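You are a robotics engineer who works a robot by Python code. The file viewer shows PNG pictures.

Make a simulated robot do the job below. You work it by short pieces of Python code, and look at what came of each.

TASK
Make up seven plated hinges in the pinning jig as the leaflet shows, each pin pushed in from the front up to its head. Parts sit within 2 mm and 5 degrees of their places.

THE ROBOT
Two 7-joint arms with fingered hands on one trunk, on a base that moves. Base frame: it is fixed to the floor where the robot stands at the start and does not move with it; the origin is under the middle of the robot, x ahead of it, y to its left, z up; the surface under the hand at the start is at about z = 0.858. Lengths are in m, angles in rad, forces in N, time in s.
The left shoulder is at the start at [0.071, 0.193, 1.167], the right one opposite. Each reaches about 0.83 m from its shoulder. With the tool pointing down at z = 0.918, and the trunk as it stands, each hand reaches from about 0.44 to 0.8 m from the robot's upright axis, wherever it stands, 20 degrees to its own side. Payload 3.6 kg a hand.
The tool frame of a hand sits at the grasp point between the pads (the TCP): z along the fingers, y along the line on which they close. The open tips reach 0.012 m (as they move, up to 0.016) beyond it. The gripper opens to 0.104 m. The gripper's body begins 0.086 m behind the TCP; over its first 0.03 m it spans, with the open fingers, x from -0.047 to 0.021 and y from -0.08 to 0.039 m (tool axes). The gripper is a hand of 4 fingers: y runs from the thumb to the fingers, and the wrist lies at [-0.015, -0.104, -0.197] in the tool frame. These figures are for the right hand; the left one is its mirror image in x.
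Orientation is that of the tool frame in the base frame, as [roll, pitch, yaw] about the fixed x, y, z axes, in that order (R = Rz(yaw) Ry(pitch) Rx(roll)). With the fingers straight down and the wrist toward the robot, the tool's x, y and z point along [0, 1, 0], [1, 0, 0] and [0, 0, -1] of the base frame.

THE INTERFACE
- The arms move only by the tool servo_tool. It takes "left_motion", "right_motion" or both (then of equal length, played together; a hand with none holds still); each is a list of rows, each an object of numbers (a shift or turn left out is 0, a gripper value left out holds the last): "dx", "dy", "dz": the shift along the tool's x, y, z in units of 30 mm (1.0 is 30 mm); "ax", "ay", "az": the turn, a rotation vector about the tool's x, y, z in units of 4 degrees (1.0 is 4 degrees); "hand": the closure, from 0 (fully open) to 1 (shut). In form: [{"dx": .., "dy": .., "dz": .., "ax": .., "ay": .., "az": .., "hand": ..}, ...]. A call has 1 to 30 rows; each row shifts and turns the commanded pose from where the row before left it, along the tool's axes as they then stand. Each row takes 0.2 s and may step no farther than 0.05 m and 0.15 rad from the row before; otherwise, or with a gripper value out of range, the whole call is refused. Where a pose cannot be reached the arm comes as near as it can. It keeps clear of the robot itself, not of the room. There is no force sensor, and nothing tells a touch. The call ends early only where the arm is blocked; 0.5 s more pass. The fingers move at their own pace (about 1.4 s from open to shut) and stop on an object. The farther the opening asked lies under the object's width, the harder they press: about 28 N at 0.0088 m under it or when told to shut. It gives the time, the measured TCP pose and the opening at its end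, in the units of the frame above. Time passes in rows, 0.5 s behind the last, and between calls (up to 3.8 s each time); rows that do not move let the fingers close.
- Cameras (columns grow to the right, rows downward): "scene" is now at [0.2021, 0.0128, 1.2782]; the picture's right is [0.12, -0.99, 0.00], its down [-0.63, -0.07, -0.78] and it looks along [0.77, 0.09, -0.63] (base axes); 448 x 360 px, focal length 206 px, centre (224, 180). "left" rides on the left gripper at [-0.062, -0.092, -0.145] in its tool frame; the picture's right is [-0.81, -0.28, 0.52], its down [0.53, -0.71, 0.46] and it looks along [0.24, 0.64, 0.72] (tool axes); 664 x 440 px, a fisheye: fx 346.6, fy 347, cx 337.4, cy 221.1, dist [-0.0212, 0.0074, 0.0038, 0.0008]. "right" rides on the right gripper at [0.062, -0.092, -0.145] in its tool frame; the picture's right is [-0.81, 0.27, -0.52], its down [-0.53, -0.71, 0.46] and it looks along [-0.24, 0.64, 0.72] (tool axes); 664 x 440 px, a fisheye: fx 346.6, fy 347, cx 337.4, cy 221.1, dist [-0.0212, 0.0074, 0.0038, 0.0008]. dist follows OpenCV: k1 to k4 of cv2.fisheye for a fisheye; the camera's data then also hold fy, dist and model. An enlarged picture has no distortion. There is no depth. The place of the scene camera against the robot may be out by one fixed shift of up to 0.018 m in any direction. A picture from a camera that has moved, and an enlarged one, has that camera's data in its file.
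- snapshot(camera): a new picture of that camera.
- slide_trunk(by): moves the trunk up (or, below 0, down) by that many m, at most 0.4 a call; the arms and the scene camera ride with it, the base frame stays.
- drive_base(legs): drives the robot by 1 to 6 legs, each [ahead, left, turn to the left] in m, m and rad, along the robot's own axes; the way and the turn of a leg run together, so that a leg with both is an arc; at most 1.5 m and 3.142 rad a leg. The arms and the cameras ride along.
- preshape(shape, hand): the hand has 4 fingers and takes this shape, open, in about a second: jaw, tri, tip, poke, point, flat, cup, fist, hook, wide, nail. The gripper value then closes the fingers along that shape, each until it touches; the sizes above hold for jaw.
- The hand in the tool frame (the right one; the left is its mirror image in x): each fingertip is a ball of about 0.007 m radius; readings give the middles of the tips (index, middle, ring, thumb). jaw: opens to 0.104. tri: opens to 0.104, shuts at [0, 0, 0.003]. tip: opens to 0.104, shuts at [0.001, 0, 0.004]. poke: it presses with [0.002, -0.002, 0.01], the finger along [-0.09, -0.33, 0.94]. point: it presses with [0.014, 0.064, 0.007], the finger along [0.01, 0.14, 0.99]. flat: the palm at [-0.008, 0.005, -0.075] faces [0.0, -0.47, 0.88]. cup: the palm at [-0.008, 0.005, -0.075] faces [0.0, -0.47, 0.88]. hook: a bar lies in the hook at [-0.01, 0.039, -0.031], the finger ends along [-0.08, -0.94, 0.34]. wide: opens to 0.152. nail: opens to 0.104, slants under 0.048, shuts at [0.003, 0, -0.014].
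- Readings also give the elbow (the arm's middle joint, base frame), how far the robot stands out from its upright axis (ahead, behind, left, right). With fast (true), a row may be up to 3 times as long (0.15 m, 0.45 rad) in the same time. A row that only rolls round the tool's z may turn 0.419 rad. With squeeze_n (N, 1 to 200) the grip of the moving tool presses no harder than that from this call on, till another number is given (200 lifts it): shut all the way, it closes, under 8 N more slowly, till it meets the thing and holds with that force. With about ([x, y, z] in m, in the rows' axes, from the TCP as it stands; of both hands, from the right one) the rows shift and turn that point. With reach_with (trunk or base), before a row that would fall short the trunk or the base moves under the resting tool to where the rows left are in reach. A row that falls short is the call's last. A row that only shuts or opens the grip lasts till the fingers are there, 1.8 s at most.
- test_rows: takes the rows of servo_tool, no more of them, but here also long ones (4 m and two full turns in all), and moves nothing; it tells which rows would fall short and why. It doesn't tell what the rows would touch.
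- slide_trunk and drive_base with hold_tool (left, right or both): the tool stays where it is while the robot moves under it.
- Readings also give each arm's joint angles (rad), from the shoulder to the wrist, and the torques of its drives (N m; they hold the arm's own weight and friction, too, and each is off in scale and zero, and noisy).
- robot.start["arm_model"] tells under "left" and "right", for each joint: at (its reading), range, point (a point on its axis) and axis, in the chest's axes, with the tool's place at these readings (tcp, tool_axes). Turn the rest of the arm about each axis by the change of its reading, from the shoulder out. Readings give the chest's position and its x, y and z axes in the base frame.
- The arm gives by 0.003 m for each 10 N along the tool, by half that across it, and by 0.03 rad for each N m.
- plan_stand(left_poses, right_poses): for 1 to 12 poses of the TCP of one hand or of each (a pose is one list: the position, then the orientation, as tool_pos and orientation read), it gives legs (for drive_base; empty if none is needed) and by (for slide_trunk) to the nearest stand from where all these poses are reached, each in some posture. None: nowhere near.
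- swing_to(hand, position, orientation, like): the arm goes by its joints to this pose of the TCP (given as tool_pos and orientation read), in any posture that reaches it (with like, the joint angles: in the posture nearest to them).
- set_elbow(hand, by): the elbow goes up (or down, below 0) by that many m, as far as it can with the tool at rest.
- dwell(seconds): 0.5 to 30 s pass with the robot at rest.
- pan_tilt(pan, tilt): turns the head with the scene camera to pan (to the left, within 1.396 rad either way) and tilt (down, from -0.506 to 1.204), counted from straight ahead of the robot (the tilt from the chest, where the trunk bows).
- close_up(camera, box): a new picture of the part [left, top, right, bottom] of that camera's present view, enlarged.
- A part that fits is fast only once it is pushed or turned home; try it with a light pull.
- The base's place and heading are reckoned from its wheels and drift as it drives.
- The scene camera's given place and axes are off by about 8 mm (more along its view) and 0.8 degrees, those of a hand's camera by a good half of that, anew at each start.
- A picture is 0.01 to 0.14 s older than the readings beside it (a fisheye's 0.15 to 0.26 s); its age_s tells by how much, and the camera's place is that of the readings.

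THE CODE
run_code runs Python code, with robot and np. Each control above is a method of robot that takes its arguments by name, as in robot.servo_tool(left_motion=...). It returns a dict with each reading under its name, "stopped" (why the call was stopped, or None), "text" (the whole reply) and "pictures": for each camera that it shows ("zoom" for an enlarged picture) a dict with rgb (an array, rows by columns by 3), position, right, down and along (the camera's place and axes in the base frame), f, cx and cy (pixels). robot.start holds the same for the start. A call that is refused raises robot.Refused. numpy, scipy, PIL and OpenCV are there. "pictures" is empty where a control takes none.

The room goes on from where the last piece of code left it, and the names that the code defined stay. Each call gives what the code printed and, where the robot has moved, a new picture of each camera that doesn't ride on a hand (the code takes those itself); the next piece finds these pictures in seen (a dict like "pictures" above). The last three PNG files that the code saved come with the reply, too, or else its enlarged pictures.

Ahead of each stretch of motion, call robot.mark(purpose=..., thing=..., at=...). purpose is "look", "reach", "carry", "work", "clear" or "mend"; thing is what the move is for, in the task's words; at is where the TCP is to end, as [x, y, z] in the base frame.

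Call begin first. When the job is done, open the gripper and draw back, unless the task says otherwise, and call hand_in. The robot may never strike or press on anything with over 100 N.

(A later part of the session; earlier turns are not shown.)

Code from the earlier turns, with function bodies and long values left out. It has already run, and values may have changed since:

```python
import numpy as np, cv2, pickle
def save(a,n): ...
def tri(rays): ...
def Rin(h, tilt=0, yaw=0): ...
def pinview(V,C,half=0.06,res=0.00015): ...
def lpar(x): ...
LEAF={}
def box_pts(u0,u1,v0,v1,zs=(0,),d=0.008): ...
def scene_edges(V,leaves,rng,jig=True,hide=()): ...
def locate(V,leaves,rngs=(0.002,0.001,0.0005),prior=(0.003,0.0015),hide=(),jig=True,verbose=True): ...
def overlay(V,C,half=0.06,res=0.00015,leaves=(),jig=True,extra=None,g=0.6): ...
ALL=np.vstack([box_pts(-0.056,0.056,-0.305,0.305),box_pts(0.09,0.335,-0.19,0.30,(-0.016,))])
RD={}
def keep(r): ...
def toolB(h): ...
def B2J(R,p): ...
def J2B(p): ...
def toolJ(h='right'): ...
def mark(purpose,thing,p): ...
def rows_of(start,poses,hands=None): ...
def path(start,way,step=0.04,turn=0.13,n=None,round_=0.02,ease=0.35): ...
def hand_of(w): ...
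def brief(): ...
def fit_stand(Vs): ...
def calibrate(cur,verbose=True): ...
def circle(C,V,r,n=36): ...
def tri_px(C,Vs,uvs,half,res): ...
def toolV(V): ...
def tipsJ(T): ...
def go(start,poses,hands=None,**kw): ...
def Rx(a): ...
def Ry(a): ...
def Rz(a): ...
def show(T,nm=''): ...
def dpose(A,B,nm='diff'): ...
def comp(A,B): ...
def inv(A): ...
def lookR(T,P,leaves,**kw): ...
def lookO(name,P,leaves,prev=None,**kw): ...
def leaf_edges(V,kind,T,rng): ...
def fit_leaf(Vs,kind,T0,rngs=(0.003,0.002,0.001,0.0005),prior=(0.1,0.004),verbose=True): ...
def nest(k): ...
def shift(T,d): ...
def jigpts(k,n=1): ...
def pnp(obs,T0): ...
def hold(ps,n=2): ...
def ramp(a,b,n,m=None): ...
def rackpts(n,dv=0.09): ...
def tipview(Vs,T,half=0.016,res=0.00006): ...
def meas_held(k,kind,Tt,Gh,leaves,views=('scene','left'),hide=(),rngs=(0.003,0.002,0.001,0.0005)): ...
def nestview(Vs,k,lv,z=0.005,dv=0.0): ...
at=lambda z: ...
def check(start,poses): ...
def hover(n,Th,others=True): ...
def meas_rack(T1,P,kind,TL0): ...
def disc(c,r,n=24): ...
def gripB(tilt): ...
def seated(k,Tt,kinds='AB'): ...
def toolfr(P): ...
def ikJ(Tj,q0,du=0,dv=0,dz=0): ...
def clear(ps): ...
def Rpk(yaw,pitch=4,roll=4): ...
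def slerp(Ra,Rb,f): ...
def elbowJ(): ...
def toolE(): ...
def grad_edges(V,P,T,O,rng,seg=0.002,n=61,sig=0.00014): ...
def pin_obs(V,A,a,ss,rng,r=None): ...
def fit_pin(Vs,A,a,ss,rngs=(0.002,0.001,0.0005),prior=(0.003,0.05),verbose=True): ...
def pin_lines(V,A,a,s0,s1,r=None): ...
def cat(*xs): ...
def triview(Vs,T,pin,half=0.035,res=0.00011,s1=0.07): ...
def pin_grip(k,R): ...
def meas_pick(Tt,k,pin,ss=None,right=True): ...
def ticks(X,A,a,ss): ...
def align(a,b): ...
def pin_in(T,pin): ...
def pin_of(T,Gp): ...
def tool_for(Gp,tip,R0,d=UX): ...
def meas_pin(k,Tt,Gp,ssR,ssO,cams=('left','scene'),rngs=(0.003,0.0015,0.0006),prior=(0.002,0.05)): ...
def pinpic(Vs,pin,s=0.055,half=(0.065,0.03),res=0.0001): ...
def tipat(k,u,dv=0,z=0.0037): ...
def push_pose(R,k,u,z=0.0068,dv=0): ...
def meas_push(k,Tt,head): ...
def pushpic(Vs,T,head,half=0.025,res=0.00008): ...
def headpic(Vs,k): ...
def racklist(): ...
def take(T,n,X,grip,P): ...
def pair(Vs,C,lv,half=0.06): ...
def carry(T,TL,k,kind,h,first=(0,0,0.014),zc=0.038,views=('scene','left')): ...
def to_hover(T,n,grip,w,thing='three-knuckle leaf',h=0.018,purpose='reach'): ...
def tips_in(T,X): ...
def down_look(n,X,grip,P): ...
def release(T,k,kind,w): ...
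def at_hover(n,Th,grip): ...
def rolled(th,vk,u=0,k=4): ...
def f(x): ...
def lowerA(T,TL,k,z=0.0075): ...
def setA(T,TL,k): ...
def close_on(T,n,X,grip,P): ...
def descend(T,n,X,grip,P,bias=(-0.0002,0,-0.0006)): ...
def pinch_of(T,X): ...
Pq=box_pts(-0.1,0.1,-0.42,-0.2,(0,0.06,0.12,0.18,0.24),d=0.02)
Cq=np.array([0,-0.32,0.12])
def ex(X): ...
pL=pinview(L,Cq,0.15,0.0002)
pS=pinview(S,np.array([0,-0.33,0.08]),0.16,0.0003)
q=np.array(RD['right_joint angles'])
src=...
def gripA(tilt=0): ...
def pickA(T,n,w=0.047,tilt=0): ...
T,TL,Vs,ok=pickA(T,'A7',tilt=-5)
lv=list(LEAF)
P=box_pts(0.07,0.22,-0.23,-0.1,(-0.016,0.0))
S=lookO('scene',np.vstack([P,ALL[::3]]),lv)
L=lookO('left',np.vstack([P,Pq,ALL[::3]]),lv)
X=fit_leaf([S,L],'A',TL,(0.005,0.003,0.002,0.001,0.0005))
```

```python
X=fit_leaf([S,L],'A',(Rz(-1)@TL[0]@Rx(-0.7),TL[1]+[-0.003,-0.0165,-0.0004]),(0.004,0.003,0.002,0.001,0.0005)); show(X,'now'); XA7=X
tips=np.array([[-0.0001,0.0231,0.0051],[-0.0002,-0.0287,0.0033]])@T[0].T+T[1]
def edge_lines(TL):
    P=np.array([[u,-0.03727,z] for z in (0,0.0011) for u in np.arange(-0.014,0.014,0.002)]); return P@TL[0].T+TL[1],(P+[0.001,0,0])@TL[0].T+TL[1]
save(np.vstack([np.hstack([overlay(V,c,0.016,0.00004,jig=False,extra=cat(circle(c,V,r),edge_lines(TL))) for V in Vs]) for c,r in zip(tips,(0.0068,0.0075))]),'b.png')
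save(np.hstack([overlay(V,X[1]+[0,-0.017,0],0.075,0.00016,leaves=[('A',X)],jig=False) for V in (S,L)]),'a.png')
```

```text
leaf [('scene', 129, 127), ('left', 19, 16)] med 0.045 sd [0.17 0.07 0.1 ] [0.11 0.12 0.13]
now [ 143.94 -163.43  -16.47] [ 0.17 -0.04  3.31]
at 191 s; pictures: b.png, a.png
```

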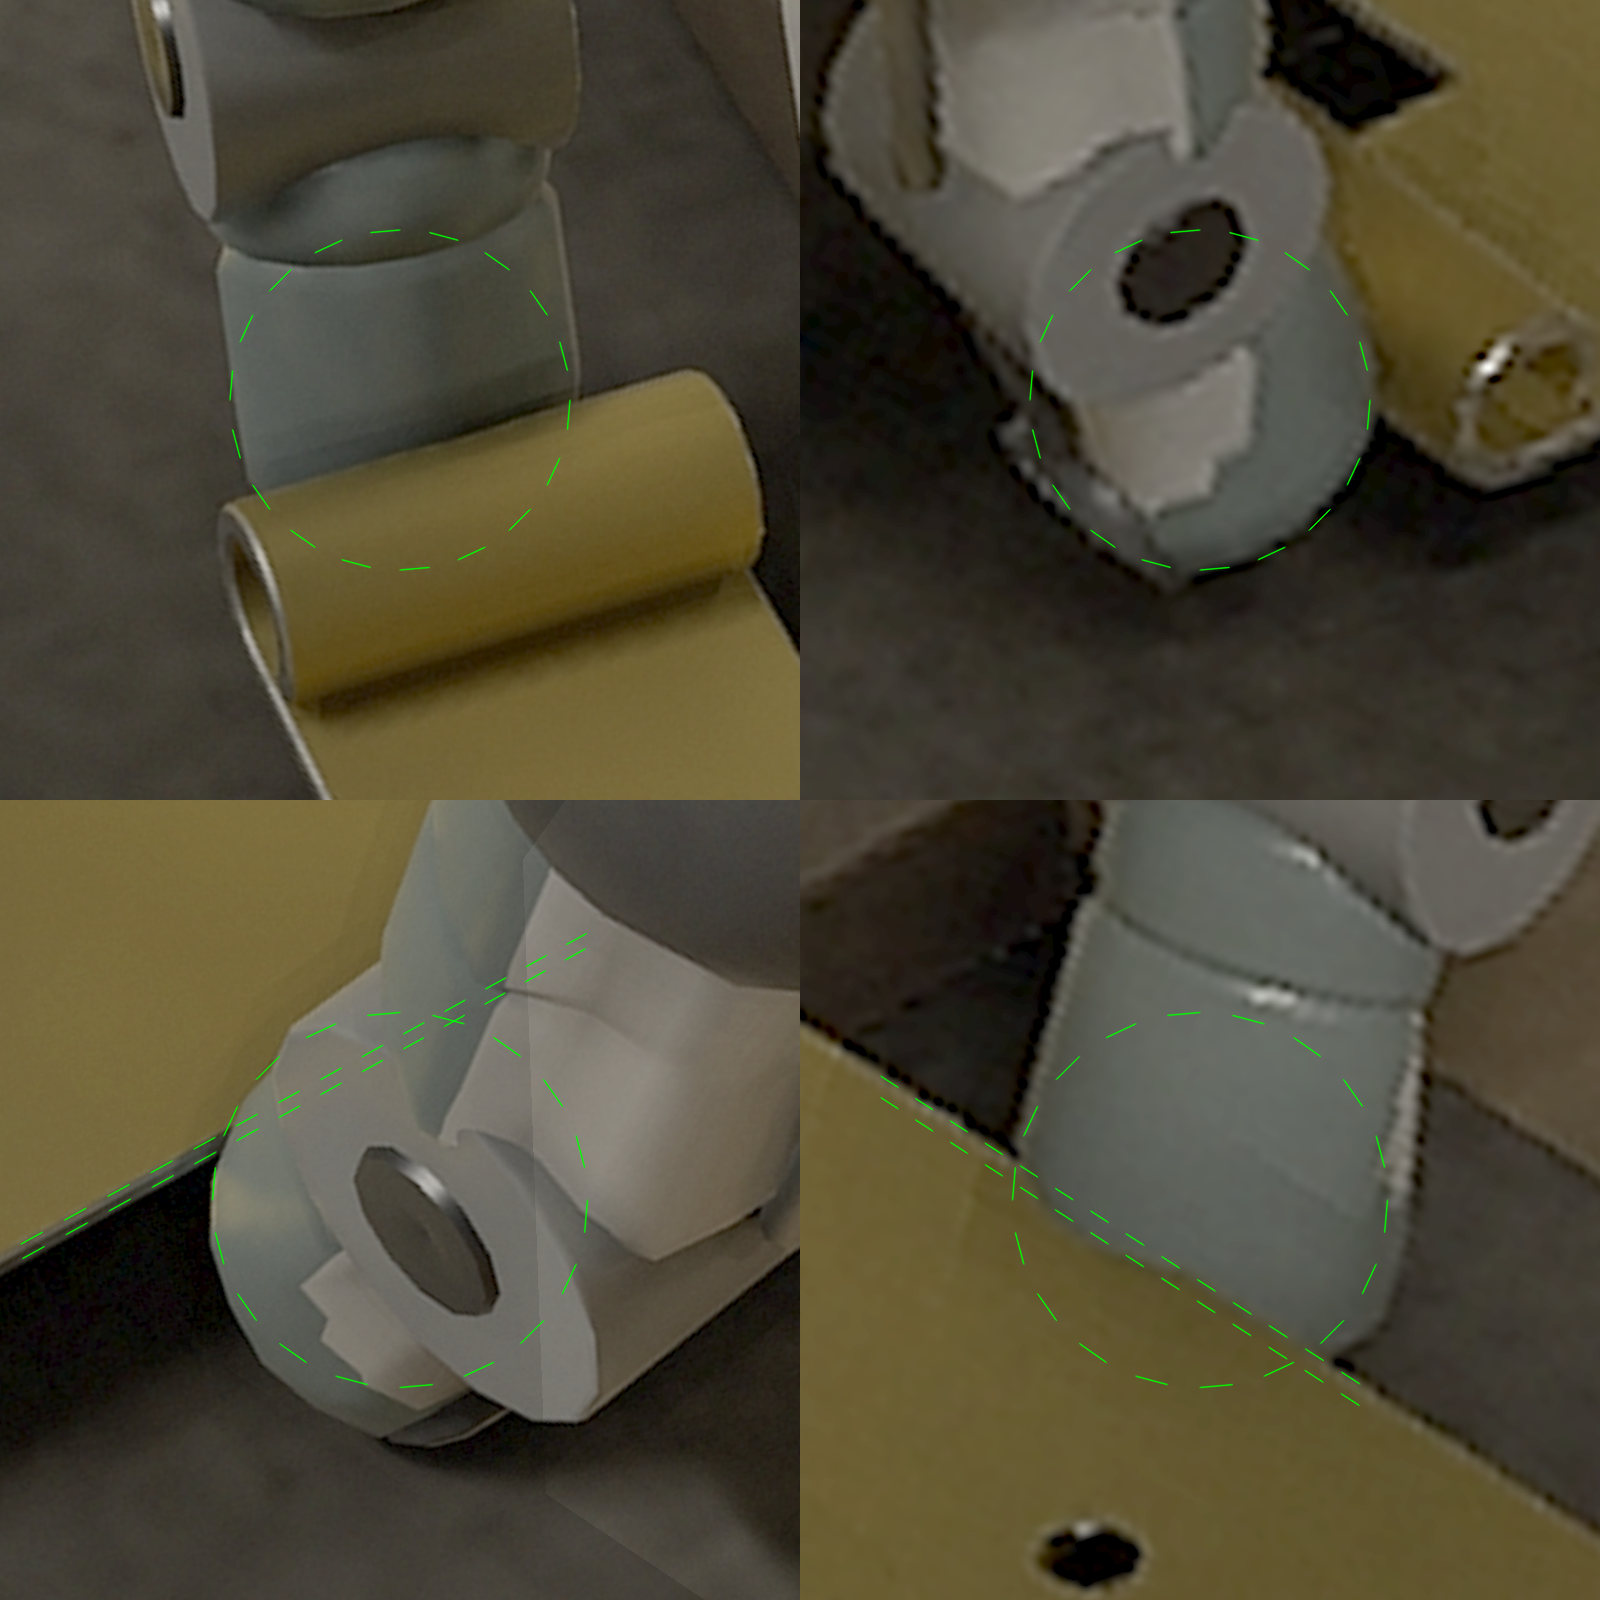

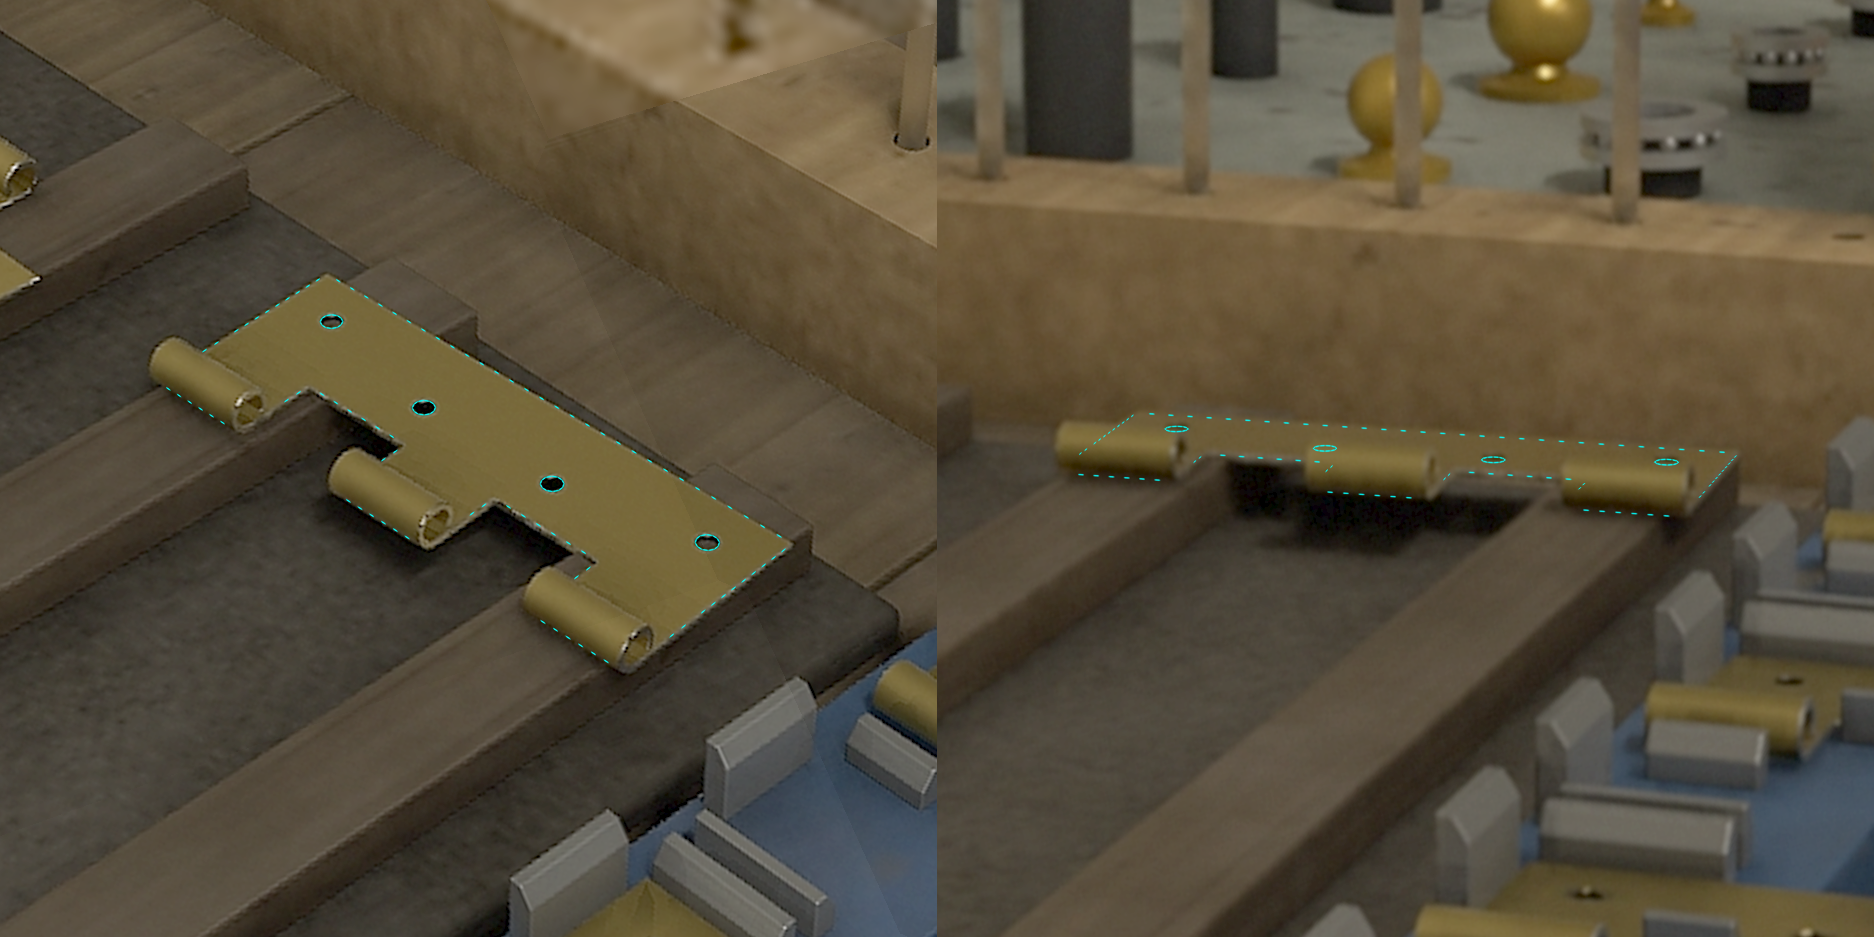

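```python
LEAF['A7']=XA7
src='''
def gripA(tilt=0):
    R=Rx(6.0)@Rin('right',tilt); return R,np.array([-0.0001,-0.0155,0.0013])-R@[0,0,0.0037]
def gaps(T,X,kind):
    t=(tipsJ(T)[[0,3]]-X[1])@X[0]*1000
    return np.array([t[0,1]-10.63,-44.77-t[1,1]] if kind=='A' else [t[0,1]-44.07,6.0-t[1,1]]).round(1)
'''
open('/workdir/runs/start0/lib30.py','w').write(src); exec(src)
gA=gripA(-3); T=toolE(); Tg=comp(XA7,gA); Th=shift(Tg,[0,0,0.018])
mark('mend','three-knuckle leaf that slipped',Tg[1])
ps=hold(path(T,[(T[0],np.array([0.012,-0.262,0.042])),(Th[0],np.array([0.105,-0.19,0.04])),(Th[0],Th[1]+[-0.012,-0.002,0.02]),Th],step=0.035,round_=0.025,ease=0.8),4)
assert check(T,ps)
go(T,ps,[None]+[hand_of(0.047)]*(len(ps)-1),squeeze_n=200); brief()
T,X,Vs,P=at_hover('A7',Th,gA)
assert np.abs(T[1]-Th[1]).max()<0.003
T,X,Vs=descend(T,'A7',X,gA,P,bias=(0,0,-0.0014)); print('gaps',gaps(T,X,'A'))
save(pair(Vs,X[1]+[0,-0.017,0],[('A',X)]),'a.png'); save(tipview(Vs,T),'b.png')
```

```text
t 193.3 tcpJ [ 145.1 -178.2    7.6] rpy [ 173.9   -3.  -176.3] w 0.0471 q [1.805, 1.059, -1.452, 1.204, 2.25, -1.449, -1.587]
 tips [[-0.0002, 0.0302, 0.0038], [-0.0089, -0.0041, -0.0471], [-0.0245, -0.0069, -0.0561], [0.0002, -0.031, 0.0025]]
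scene n 2382 in 2005 med 0.076 rot [ 0.6 -0.3  0.2] shift [0.09 0.26 0.31] sd [0.03 0.05 0.04]
right n 664 in 546 med 0.075 rot [-3.2  2.9  1.9] shift [ 0.53  0.37 -0.13] sd [0.11 0.04 0.06]
leaf [('right', 91, 87), ('scene', 103, 96)] med 0.052 sd [0.16 0.08 0.08] [0.04 0.04 0.04]
leaf vs model [-0.17  0.23  0.28] [ 0.03  0.1  -0.1 ]
tool err [-0.08  0.01 -0.62] [-0.18  0.17  0.11]
vs reading [-0.14 -1.54  0.09] [-0.1   0.15  0.03]
tips, pinch in leaf ([[0.1, 14.4, 21.3], [-0.1, -46.6, 16.5]], [-0.0, -15.7, 18.4])
scene n 2386 in 2023 med 0.078 rot [ 0.6 -0.3  0.2] shift [0.17 0.26 0.34] sd [0.03 0.05 0.04]
right n 492 in 450 med 0.062 rot [-5.2 -0.2  3. ] shift [0.4  0.55 0.59] sd [0.13 0.05 0.09]
tool err [ 0.1  -0.02  0.04] [-0.3  -0.01  0.17]
vs reading [ 0.17 -0.02  0.07] [-0.07  0.08 -0.12]
leaf [('right', 90, 89), ('scene', 93, 85)] med 0.061 sd [0.17 0.09 0.09] [0.04 0.04 0.05]
leaf moved [-0.06  0.06  0.03] [-0.07 -0.01 -0.01]
tips, pinch in leaf ([[0.2, 14.4, 4.2], [0.0, -46.6, -0.6]], [0.1, -15.6, 1.3])
gaps [3.8 1.8]
at 195 s; pictures: scene, a.png, b.png
```

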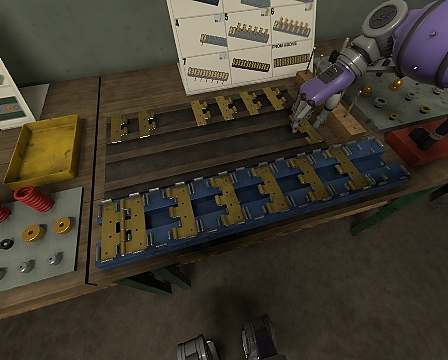

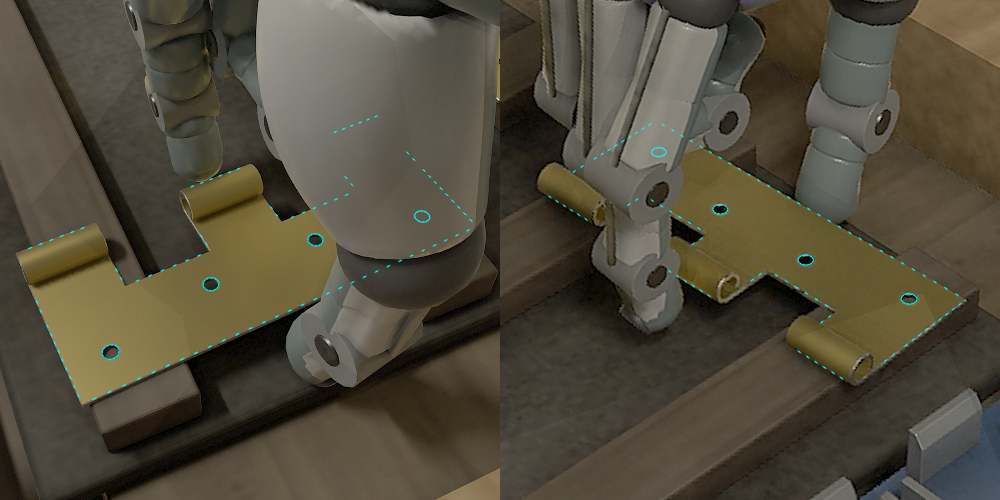

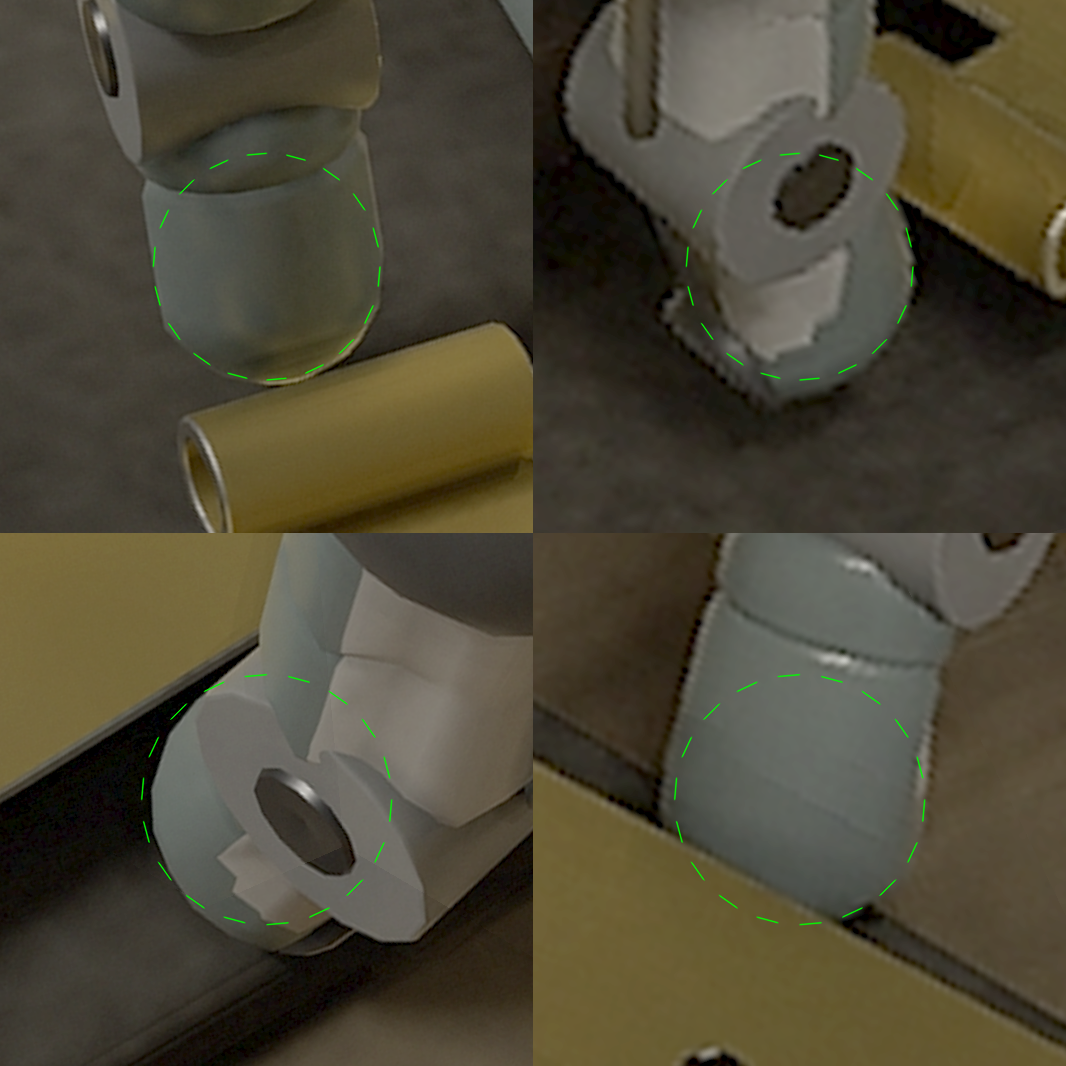

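```python
T,TL,Vs=close_on(T,'A7',X,gA,P)
save(pair(Vs,X[1]+[0,-0.017,0],[('A',TL)]),'a.png'); save(tipview(Vs,T),'b.png')
```

```text
t 196.5 tcpJ [ 144.4 -179.8  -11.9] rpy [ 174.1   -3.1 -176.2] w 0.03 q [1.766, 1.044, -1.45, 1.182, 2.244, -1.428, -1.616]
 tips [[0.0002, 0.0197, 0.0027], [-0.0088, -0.0039, -0.0552], [-0.0251, -0.0058, -0.063], [0.0005, -0.0195, 0.0019]]
scene n 2387 in 2028 med 0.077 rot [ 0.6 -0.3  0.2] shift [0.13 0.28 0.39] sd [0.03 0.05 0.04]
right n 490 in 451 med 0.062 rot [-1.5  0.8  0.4] shift [ 0.14  0.05 -0.82] sd [0.14 0.05 0.08]
tool err [-0.02 -0.14 -1.02] [-0.09  0.05  0.02]
vs reading [0.62 0.05 1.46] [-0.04  0.02 -0.11]
leaf [('right', 23, 18), ('scene', 7, 4)] med 0.021 sd [1.31 0.49 0.26] [0.09 0.12 0.2 ]
leaf moved [-1.04 -0.63  1.76] [3.34 0.56 3.13]
tips, pinch in leaf ([[1.1, 4.3, 1.2], [-1.1, -34.8, 0.4]], [0.3, -15.3, -0.6])
at 197 s; pictures: scene, a.png, b.png
```

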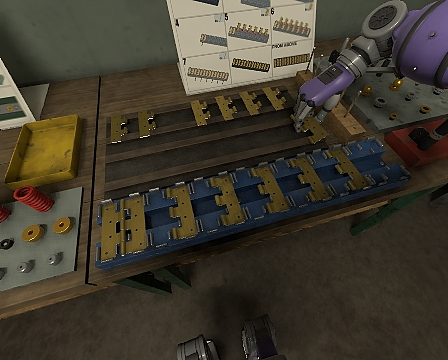

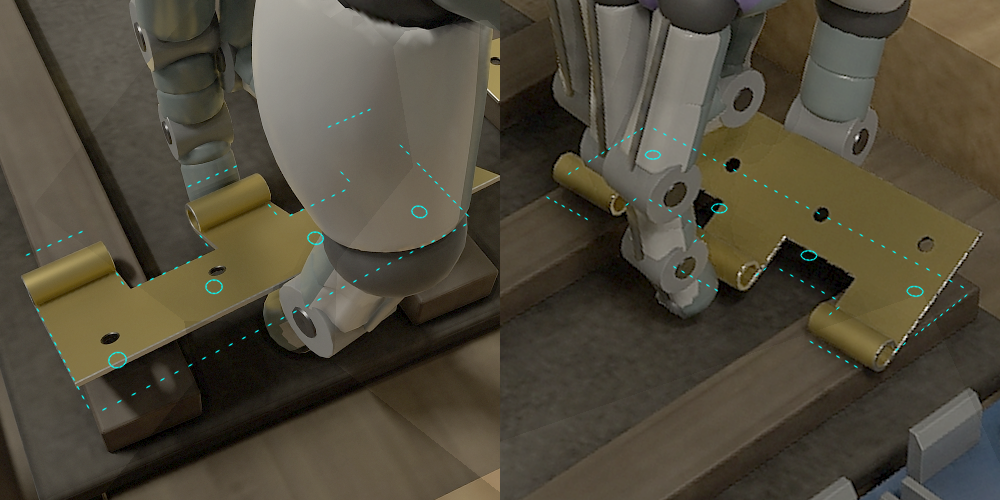

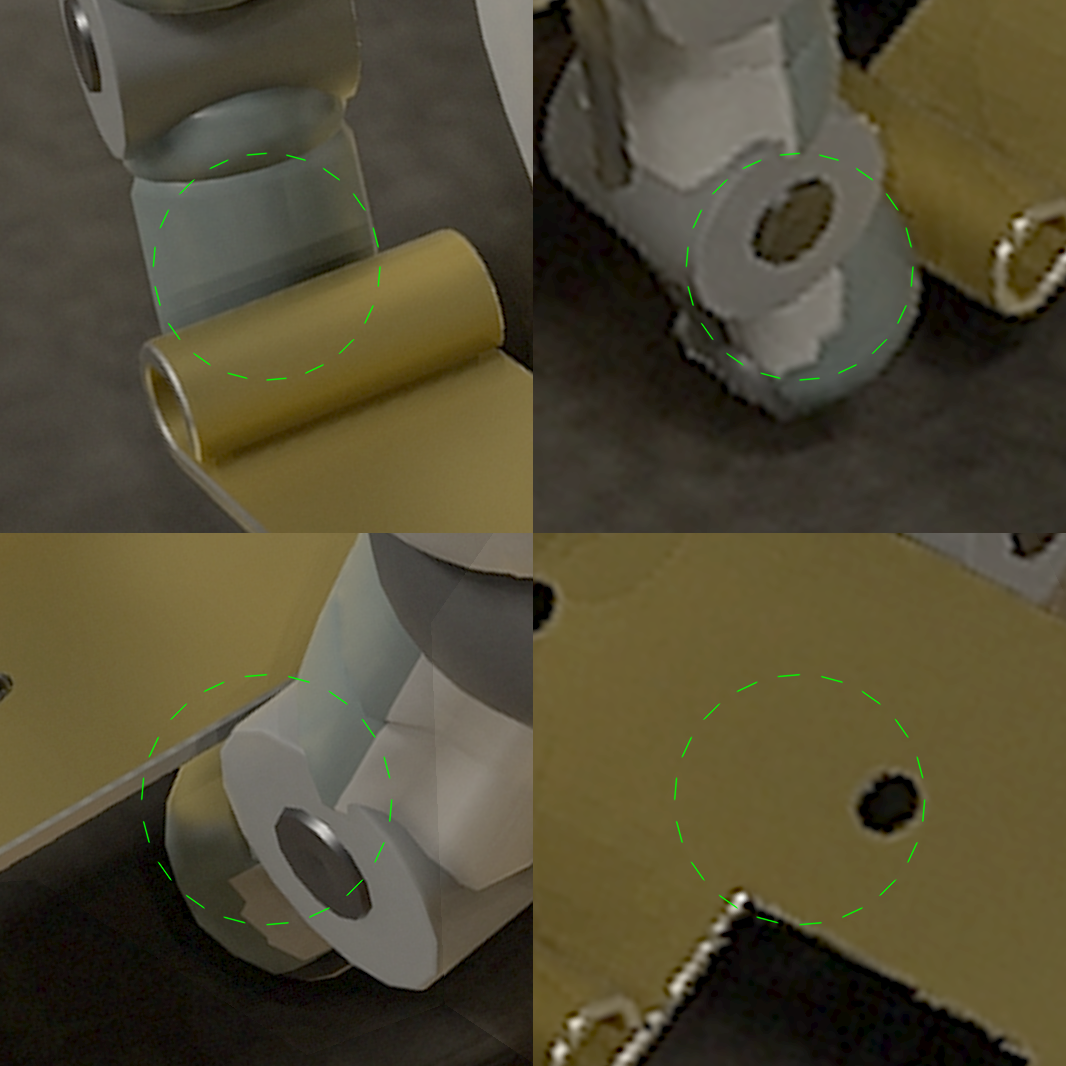

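```python
go(T,[T]*6,[hand_of(w) for w in (0.034,0.040,0.046,0.052)]+[None]*2,squeeze_n=200); brief()
src='''
def gripA(tilt=0):
    R=Rx(6.2)@Rin('right',tilt); return R,np.array([-0.0001,-0.0162,0.00175])-R@[0,0,0.0037]
'''
open('/workdir/runs/start0/lib31.py','w').write(src); exec(src); gA=gripA(-3)
lv=list(LEAF); S=lookO('scene',np.vstack([P,ALL[::3]]),lv); V=lookR(T,P,lv,scale=4.5); T=toolV(V); Vs=[V,S]
X=fit_leaf(Vs,'A',shift(X,[0,-0.001,0]),(0.004,0.003,0.002,0.001,0.0005)); show(X,'leaf'); dpose(T,comp(X,gA),'tool vs grip'); print(tips_in(T,X),gaps(T,X,'A'))
save(pair(Vs,X[1]+[0,-0.017,0],[('A',X)]),'a.png')
```

```text
t 199.3 tcpJ [ 144.6 -180.1  -11.5] rpy [ 174.1   -3.  -176.3] w 0.0534 q [1.766, 1.044, -1.45, 1.182, 2.244, -1.428, -1.616]
 tips [[-0.0001, 0.0326, 0.0043], [-0.0082, -0.0038, -0.0467], [-0.0251, -0.0069, -0.0554], [-0.0003, -0.0349, 0.0035]]
scene n 2388 in 2029 med 0.075 rot [ 0.5 -0.3  0.2] shift [0.16 0.26 0.32] sd [0.03 0.05 0.04]
right n 480 in 437 med 0.061 rot [ 1.9 -0.3 -0.4] shift [-0.09 -0.14 -0.32] sd [0.14 0.05 0.1 ]
leaf [('right', 93, 92), ('scene', 92, 87)] med 0.048 sd [0.16 0.09 0.08] [0.04 0.04 0.05]
leaf [ 143.51 -162.84  -16.13] [0.13 0.07 2.01]
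tool vs grip [ 0.64  0.32 -1.6 ] [-0.4  -0.    1.37]
([[-0.2, 16.5, 2.8], [1.7, -50.7, -3.2]], [0.5, -15.9, 0.1]) [5.9 5.9]
at 199 s; pictures: scene, a.png
```

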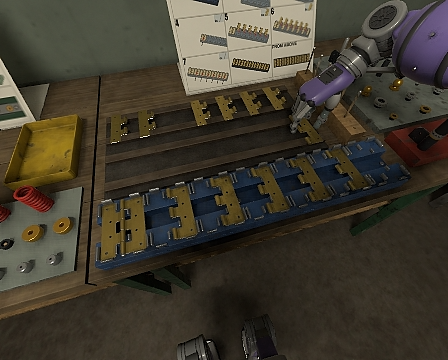

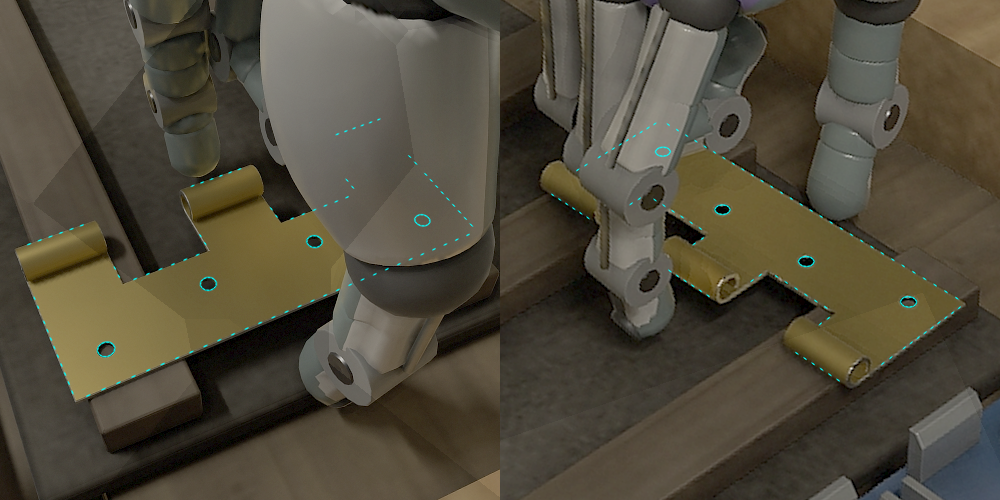

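```python
Tg=comp(X,gA); Tg=(Tg[0],Tg[1]+[0.0002,0.0002,0])
go(T,[Tg]*6,[hand_of(0.047)]+[None]*5,squeeze_n=200); brief()
T,X,Vs=down_look('A7',X,gA,P); print('gaps',gaps(T,X,'A'))
save(pair(Vs,X[1]+[0,-0.017,0],[('A',X)]),'a.png')
```

```text
t 201.0 tcpJ [ 144.9 -179.4   -9.7] rpy [ 173.7   -2.7 -177.8] w 0.0492 q [1.761, 1.059, -1.443, 1.196, 2.251, -1.408, -1.6]
 tips [[-0.0003, 0.0306, 0.0042], [-0.0082, -0.0038, -0.0467], [-0.0251, -0.0069, -0.0554], [-0.0003, -0.034, 0.0036]]
scene n 2394 in 2052 med 0.077 rot [ 0.6 -0.2  0.2] shift [0.12 0.3  0.39] sd [0.03 0.05 0.04]
right n 542 in 489 med 0.068 rot [-0.8 -3.9 -2.8] shift [ 0.14 -0.2  -0.36] sd [0.09 0.05 0.08]
tool err [ 0.98 -0.47 -0.24] [-0.05 -0.22 -0.16]
vs reading [ 0.39 -0.97  0.61] [-0.05  0.16 -0.04]
leaf [('right', 94, 89), ('scene', 94, 91)] med 0.052 sd [0.15 0.09 0.07] [0.04 0.04 0.05]
leaf moved [-2.02 -5.93  0.  ] [-0.02 -0.02  3.16]
tips, pinch in leaf ([[4.5, 19.4, 4.3], [0.9, -44.8, -2.1]], [2.5, -11.0, 1.5])
gaps [8.8 0. ]
at 201 s; pictures: scene, a.png
```

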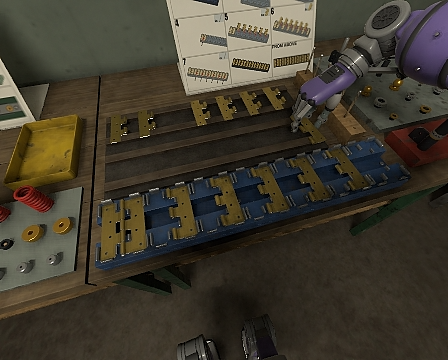

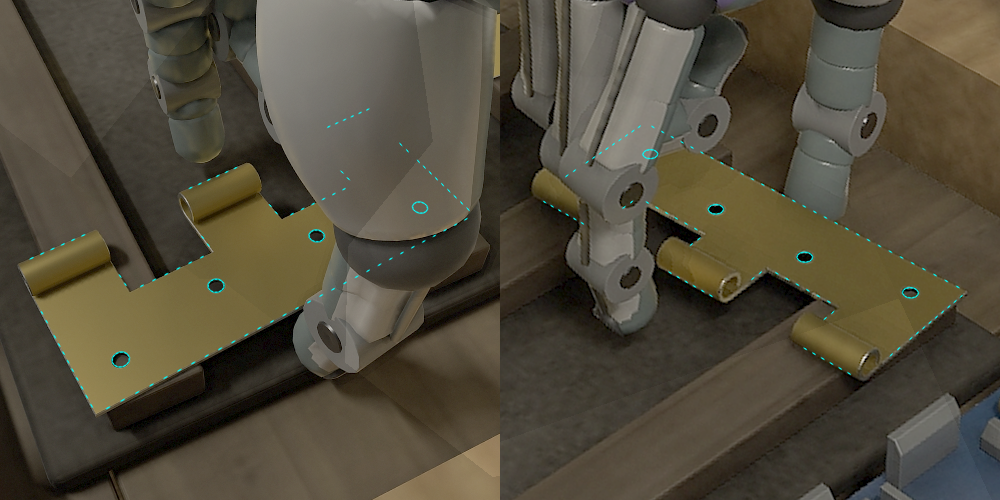

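```python
Tg=comp(X,gA); Tg=(Tg[0],Tg[1]+[0.0002,0.0003,0])
go(T,hold(path(T,[Tg],n=4,ease=0.7),4)); brief()
T,X,Vs=down_look('A7',X,gA,P); print('gaps',gaps(T,X,'A'))
save(pair(Vs,X[1]+[0,-0.017,0],[('A',X)]),'a.png'); save(tipview(Vs,T),'b.png')
```

```text
t 202.7 tcpJ [ 141.9 -182.5   -9.5] rpy [ 173.3   -3.1 -174.7] w 0.0468 q [1.763, 1.038, -1.44, 1.154, 2.253, -1.468, -1.651]
 tips [[-0.0003, 0.0306, 0.0042], [-0.0082, -0.0038, -0.0467], [-0.0251, -0.0069, -0.0554], [-0.0003, -0.0318, 0.0029]]
scene n 2384 in 2025 med 0.077 rot [ 0.6 -0.3  0.1] shift [0.1  0.27 0.32] sd [0.03 0.05 0.04]
right n 491 in 442 med 0.064 rot [ 6.1  3.  -2.8] shift [-0.14  1.67 -0.12] sd [0.14 0.05 0.09]
tool err [-0.26  2.39  0.4 ] [ 0.35  0.17 -0.16]
vs reading [ 1.08 -0.93  1.06] [0.01 0.1  0.04]
leaf [('right', 21, 13), ('scene', 14, 7)] med 0.146 sd [0.84 0.26 0.27] [0.11 0.14 0.15]
leaf moved [-1.24 -3.34 -0.2 ] [-3.14 -2.2   1.73]
tips, pinch in leaf ([[2.5, 19.5, 6.4], [0.3, -42.2, -3.0]], [1.1, -10.7, 1.7])
gaps [ 8.9 -2.6]
at 203 s; pictures: scene, a.png, b.png
```

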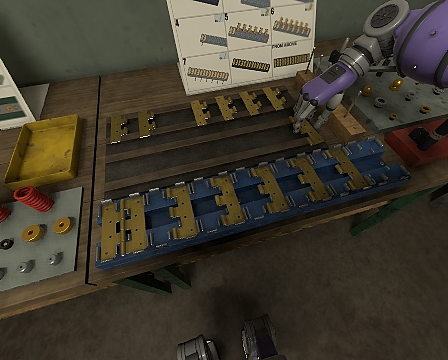

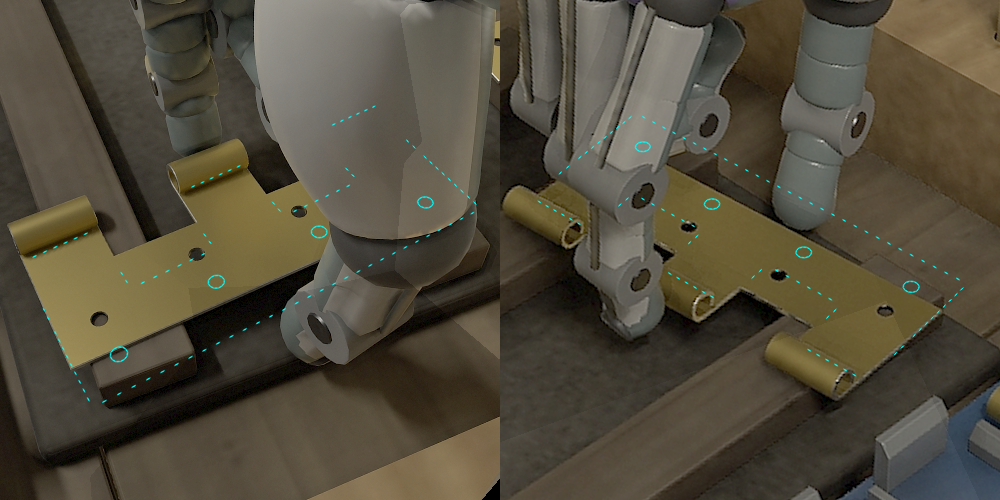

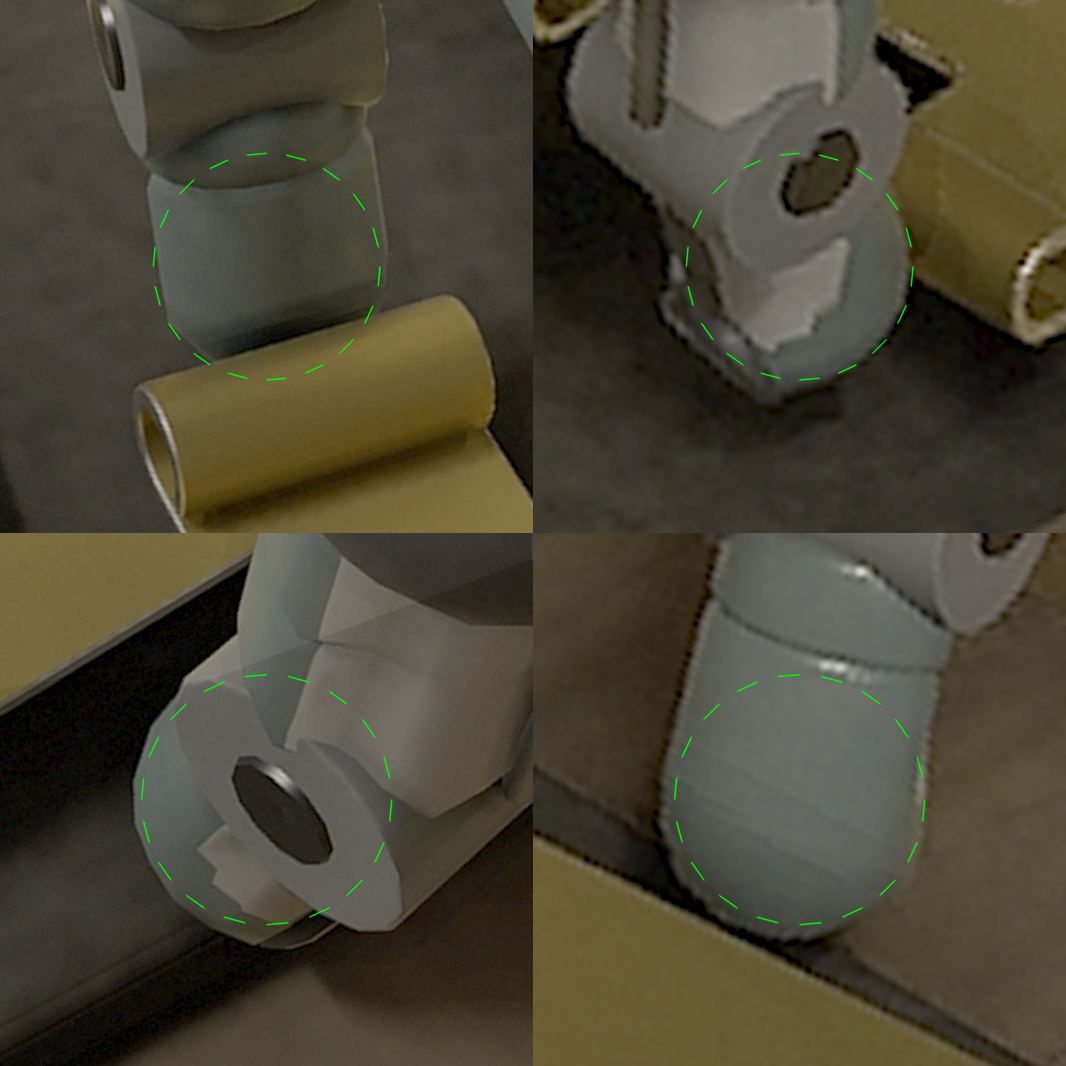

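```python
lv=list(LEAF); Pb=box_pts(0.08,0.24,-0.31,-0.14,(-0.026,0.02,0.07,0.12),d=0.015)
S=lookO('scene',np.vstack([Pb,ALL[::3]]),lv); L=lookO('left',np.vstack([Pb,ALL[::3]]),lv)
X=fit_leaf([Vs[0],S,L],'A',shift(X,[0.001,0.010,0]),(0.005,0.004,0.003,0.002,0.001,0.0005)); show(X); print(tips_in(T,X),gaps(T,X,'A'))
Cq=np.array([0.15,-0.225,0.04])
save(np.hstack([overlay(V,Cq,0.1,0.0002,leaves=[('A',X)],jig=False) for V in (S,L)]),'a.png')
save(overlay(L,np.array([0.143,-0.2,-0.018]),(0.06,0.025),0.00007,jig=False,extra=cat(*[circle(c,L,r) for c,r in zip(tipsJ(T)[[0,3]],(0.0068,0.0075))])),'b.png')
print({k:v for k,v in RD.items() if 'right' in k and ('torq' in k or 'elbow' in k)}); print(tipsJ(T)*1000)
```

```text
scene n 2371 in 2014 med 0.076 rot [ 0.7 -0.2  0.2] shift [0.11 0.21 0.32] sd [0.04 0.05 0.04]
left n 1135 in 910 med 0.090 rot [ 0.6 -1.   0.4] shift [ 0.3   0.06 -0.16] sd [0.07 0.08 0.08]
leaf [('right', 94, 88), ('scene', 97, 89), ('left', 9, 3)] med 0.068 sd [0.15 0.08 0.08] [0.04 0.04 0.04]
 [ 139.77 -162.66  -16.12] [0.2  0.01 5.15]
([[1.4, 10.5, 5.1], [1.3, -51.7, -0.6]], [1.0, -20.0, 2.2]) [-0.2  6.9]
{'right_joint torques': [13.52, 3.02, 6.78, 0.59, 0.56, -0.08, 0.12], 'right_elbow': [0.2664, -0.1892, 1.1123]}
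[[ 140.2032 -152.14    -10.9608]
 [ 154.3686 -191.0795   35.0787]
 [ 172.0077 -193.5344   42.4099]
 [ 145.6774 -214.0262  -16.9259]]
at 203 s; pictures: a.png, b.png
```

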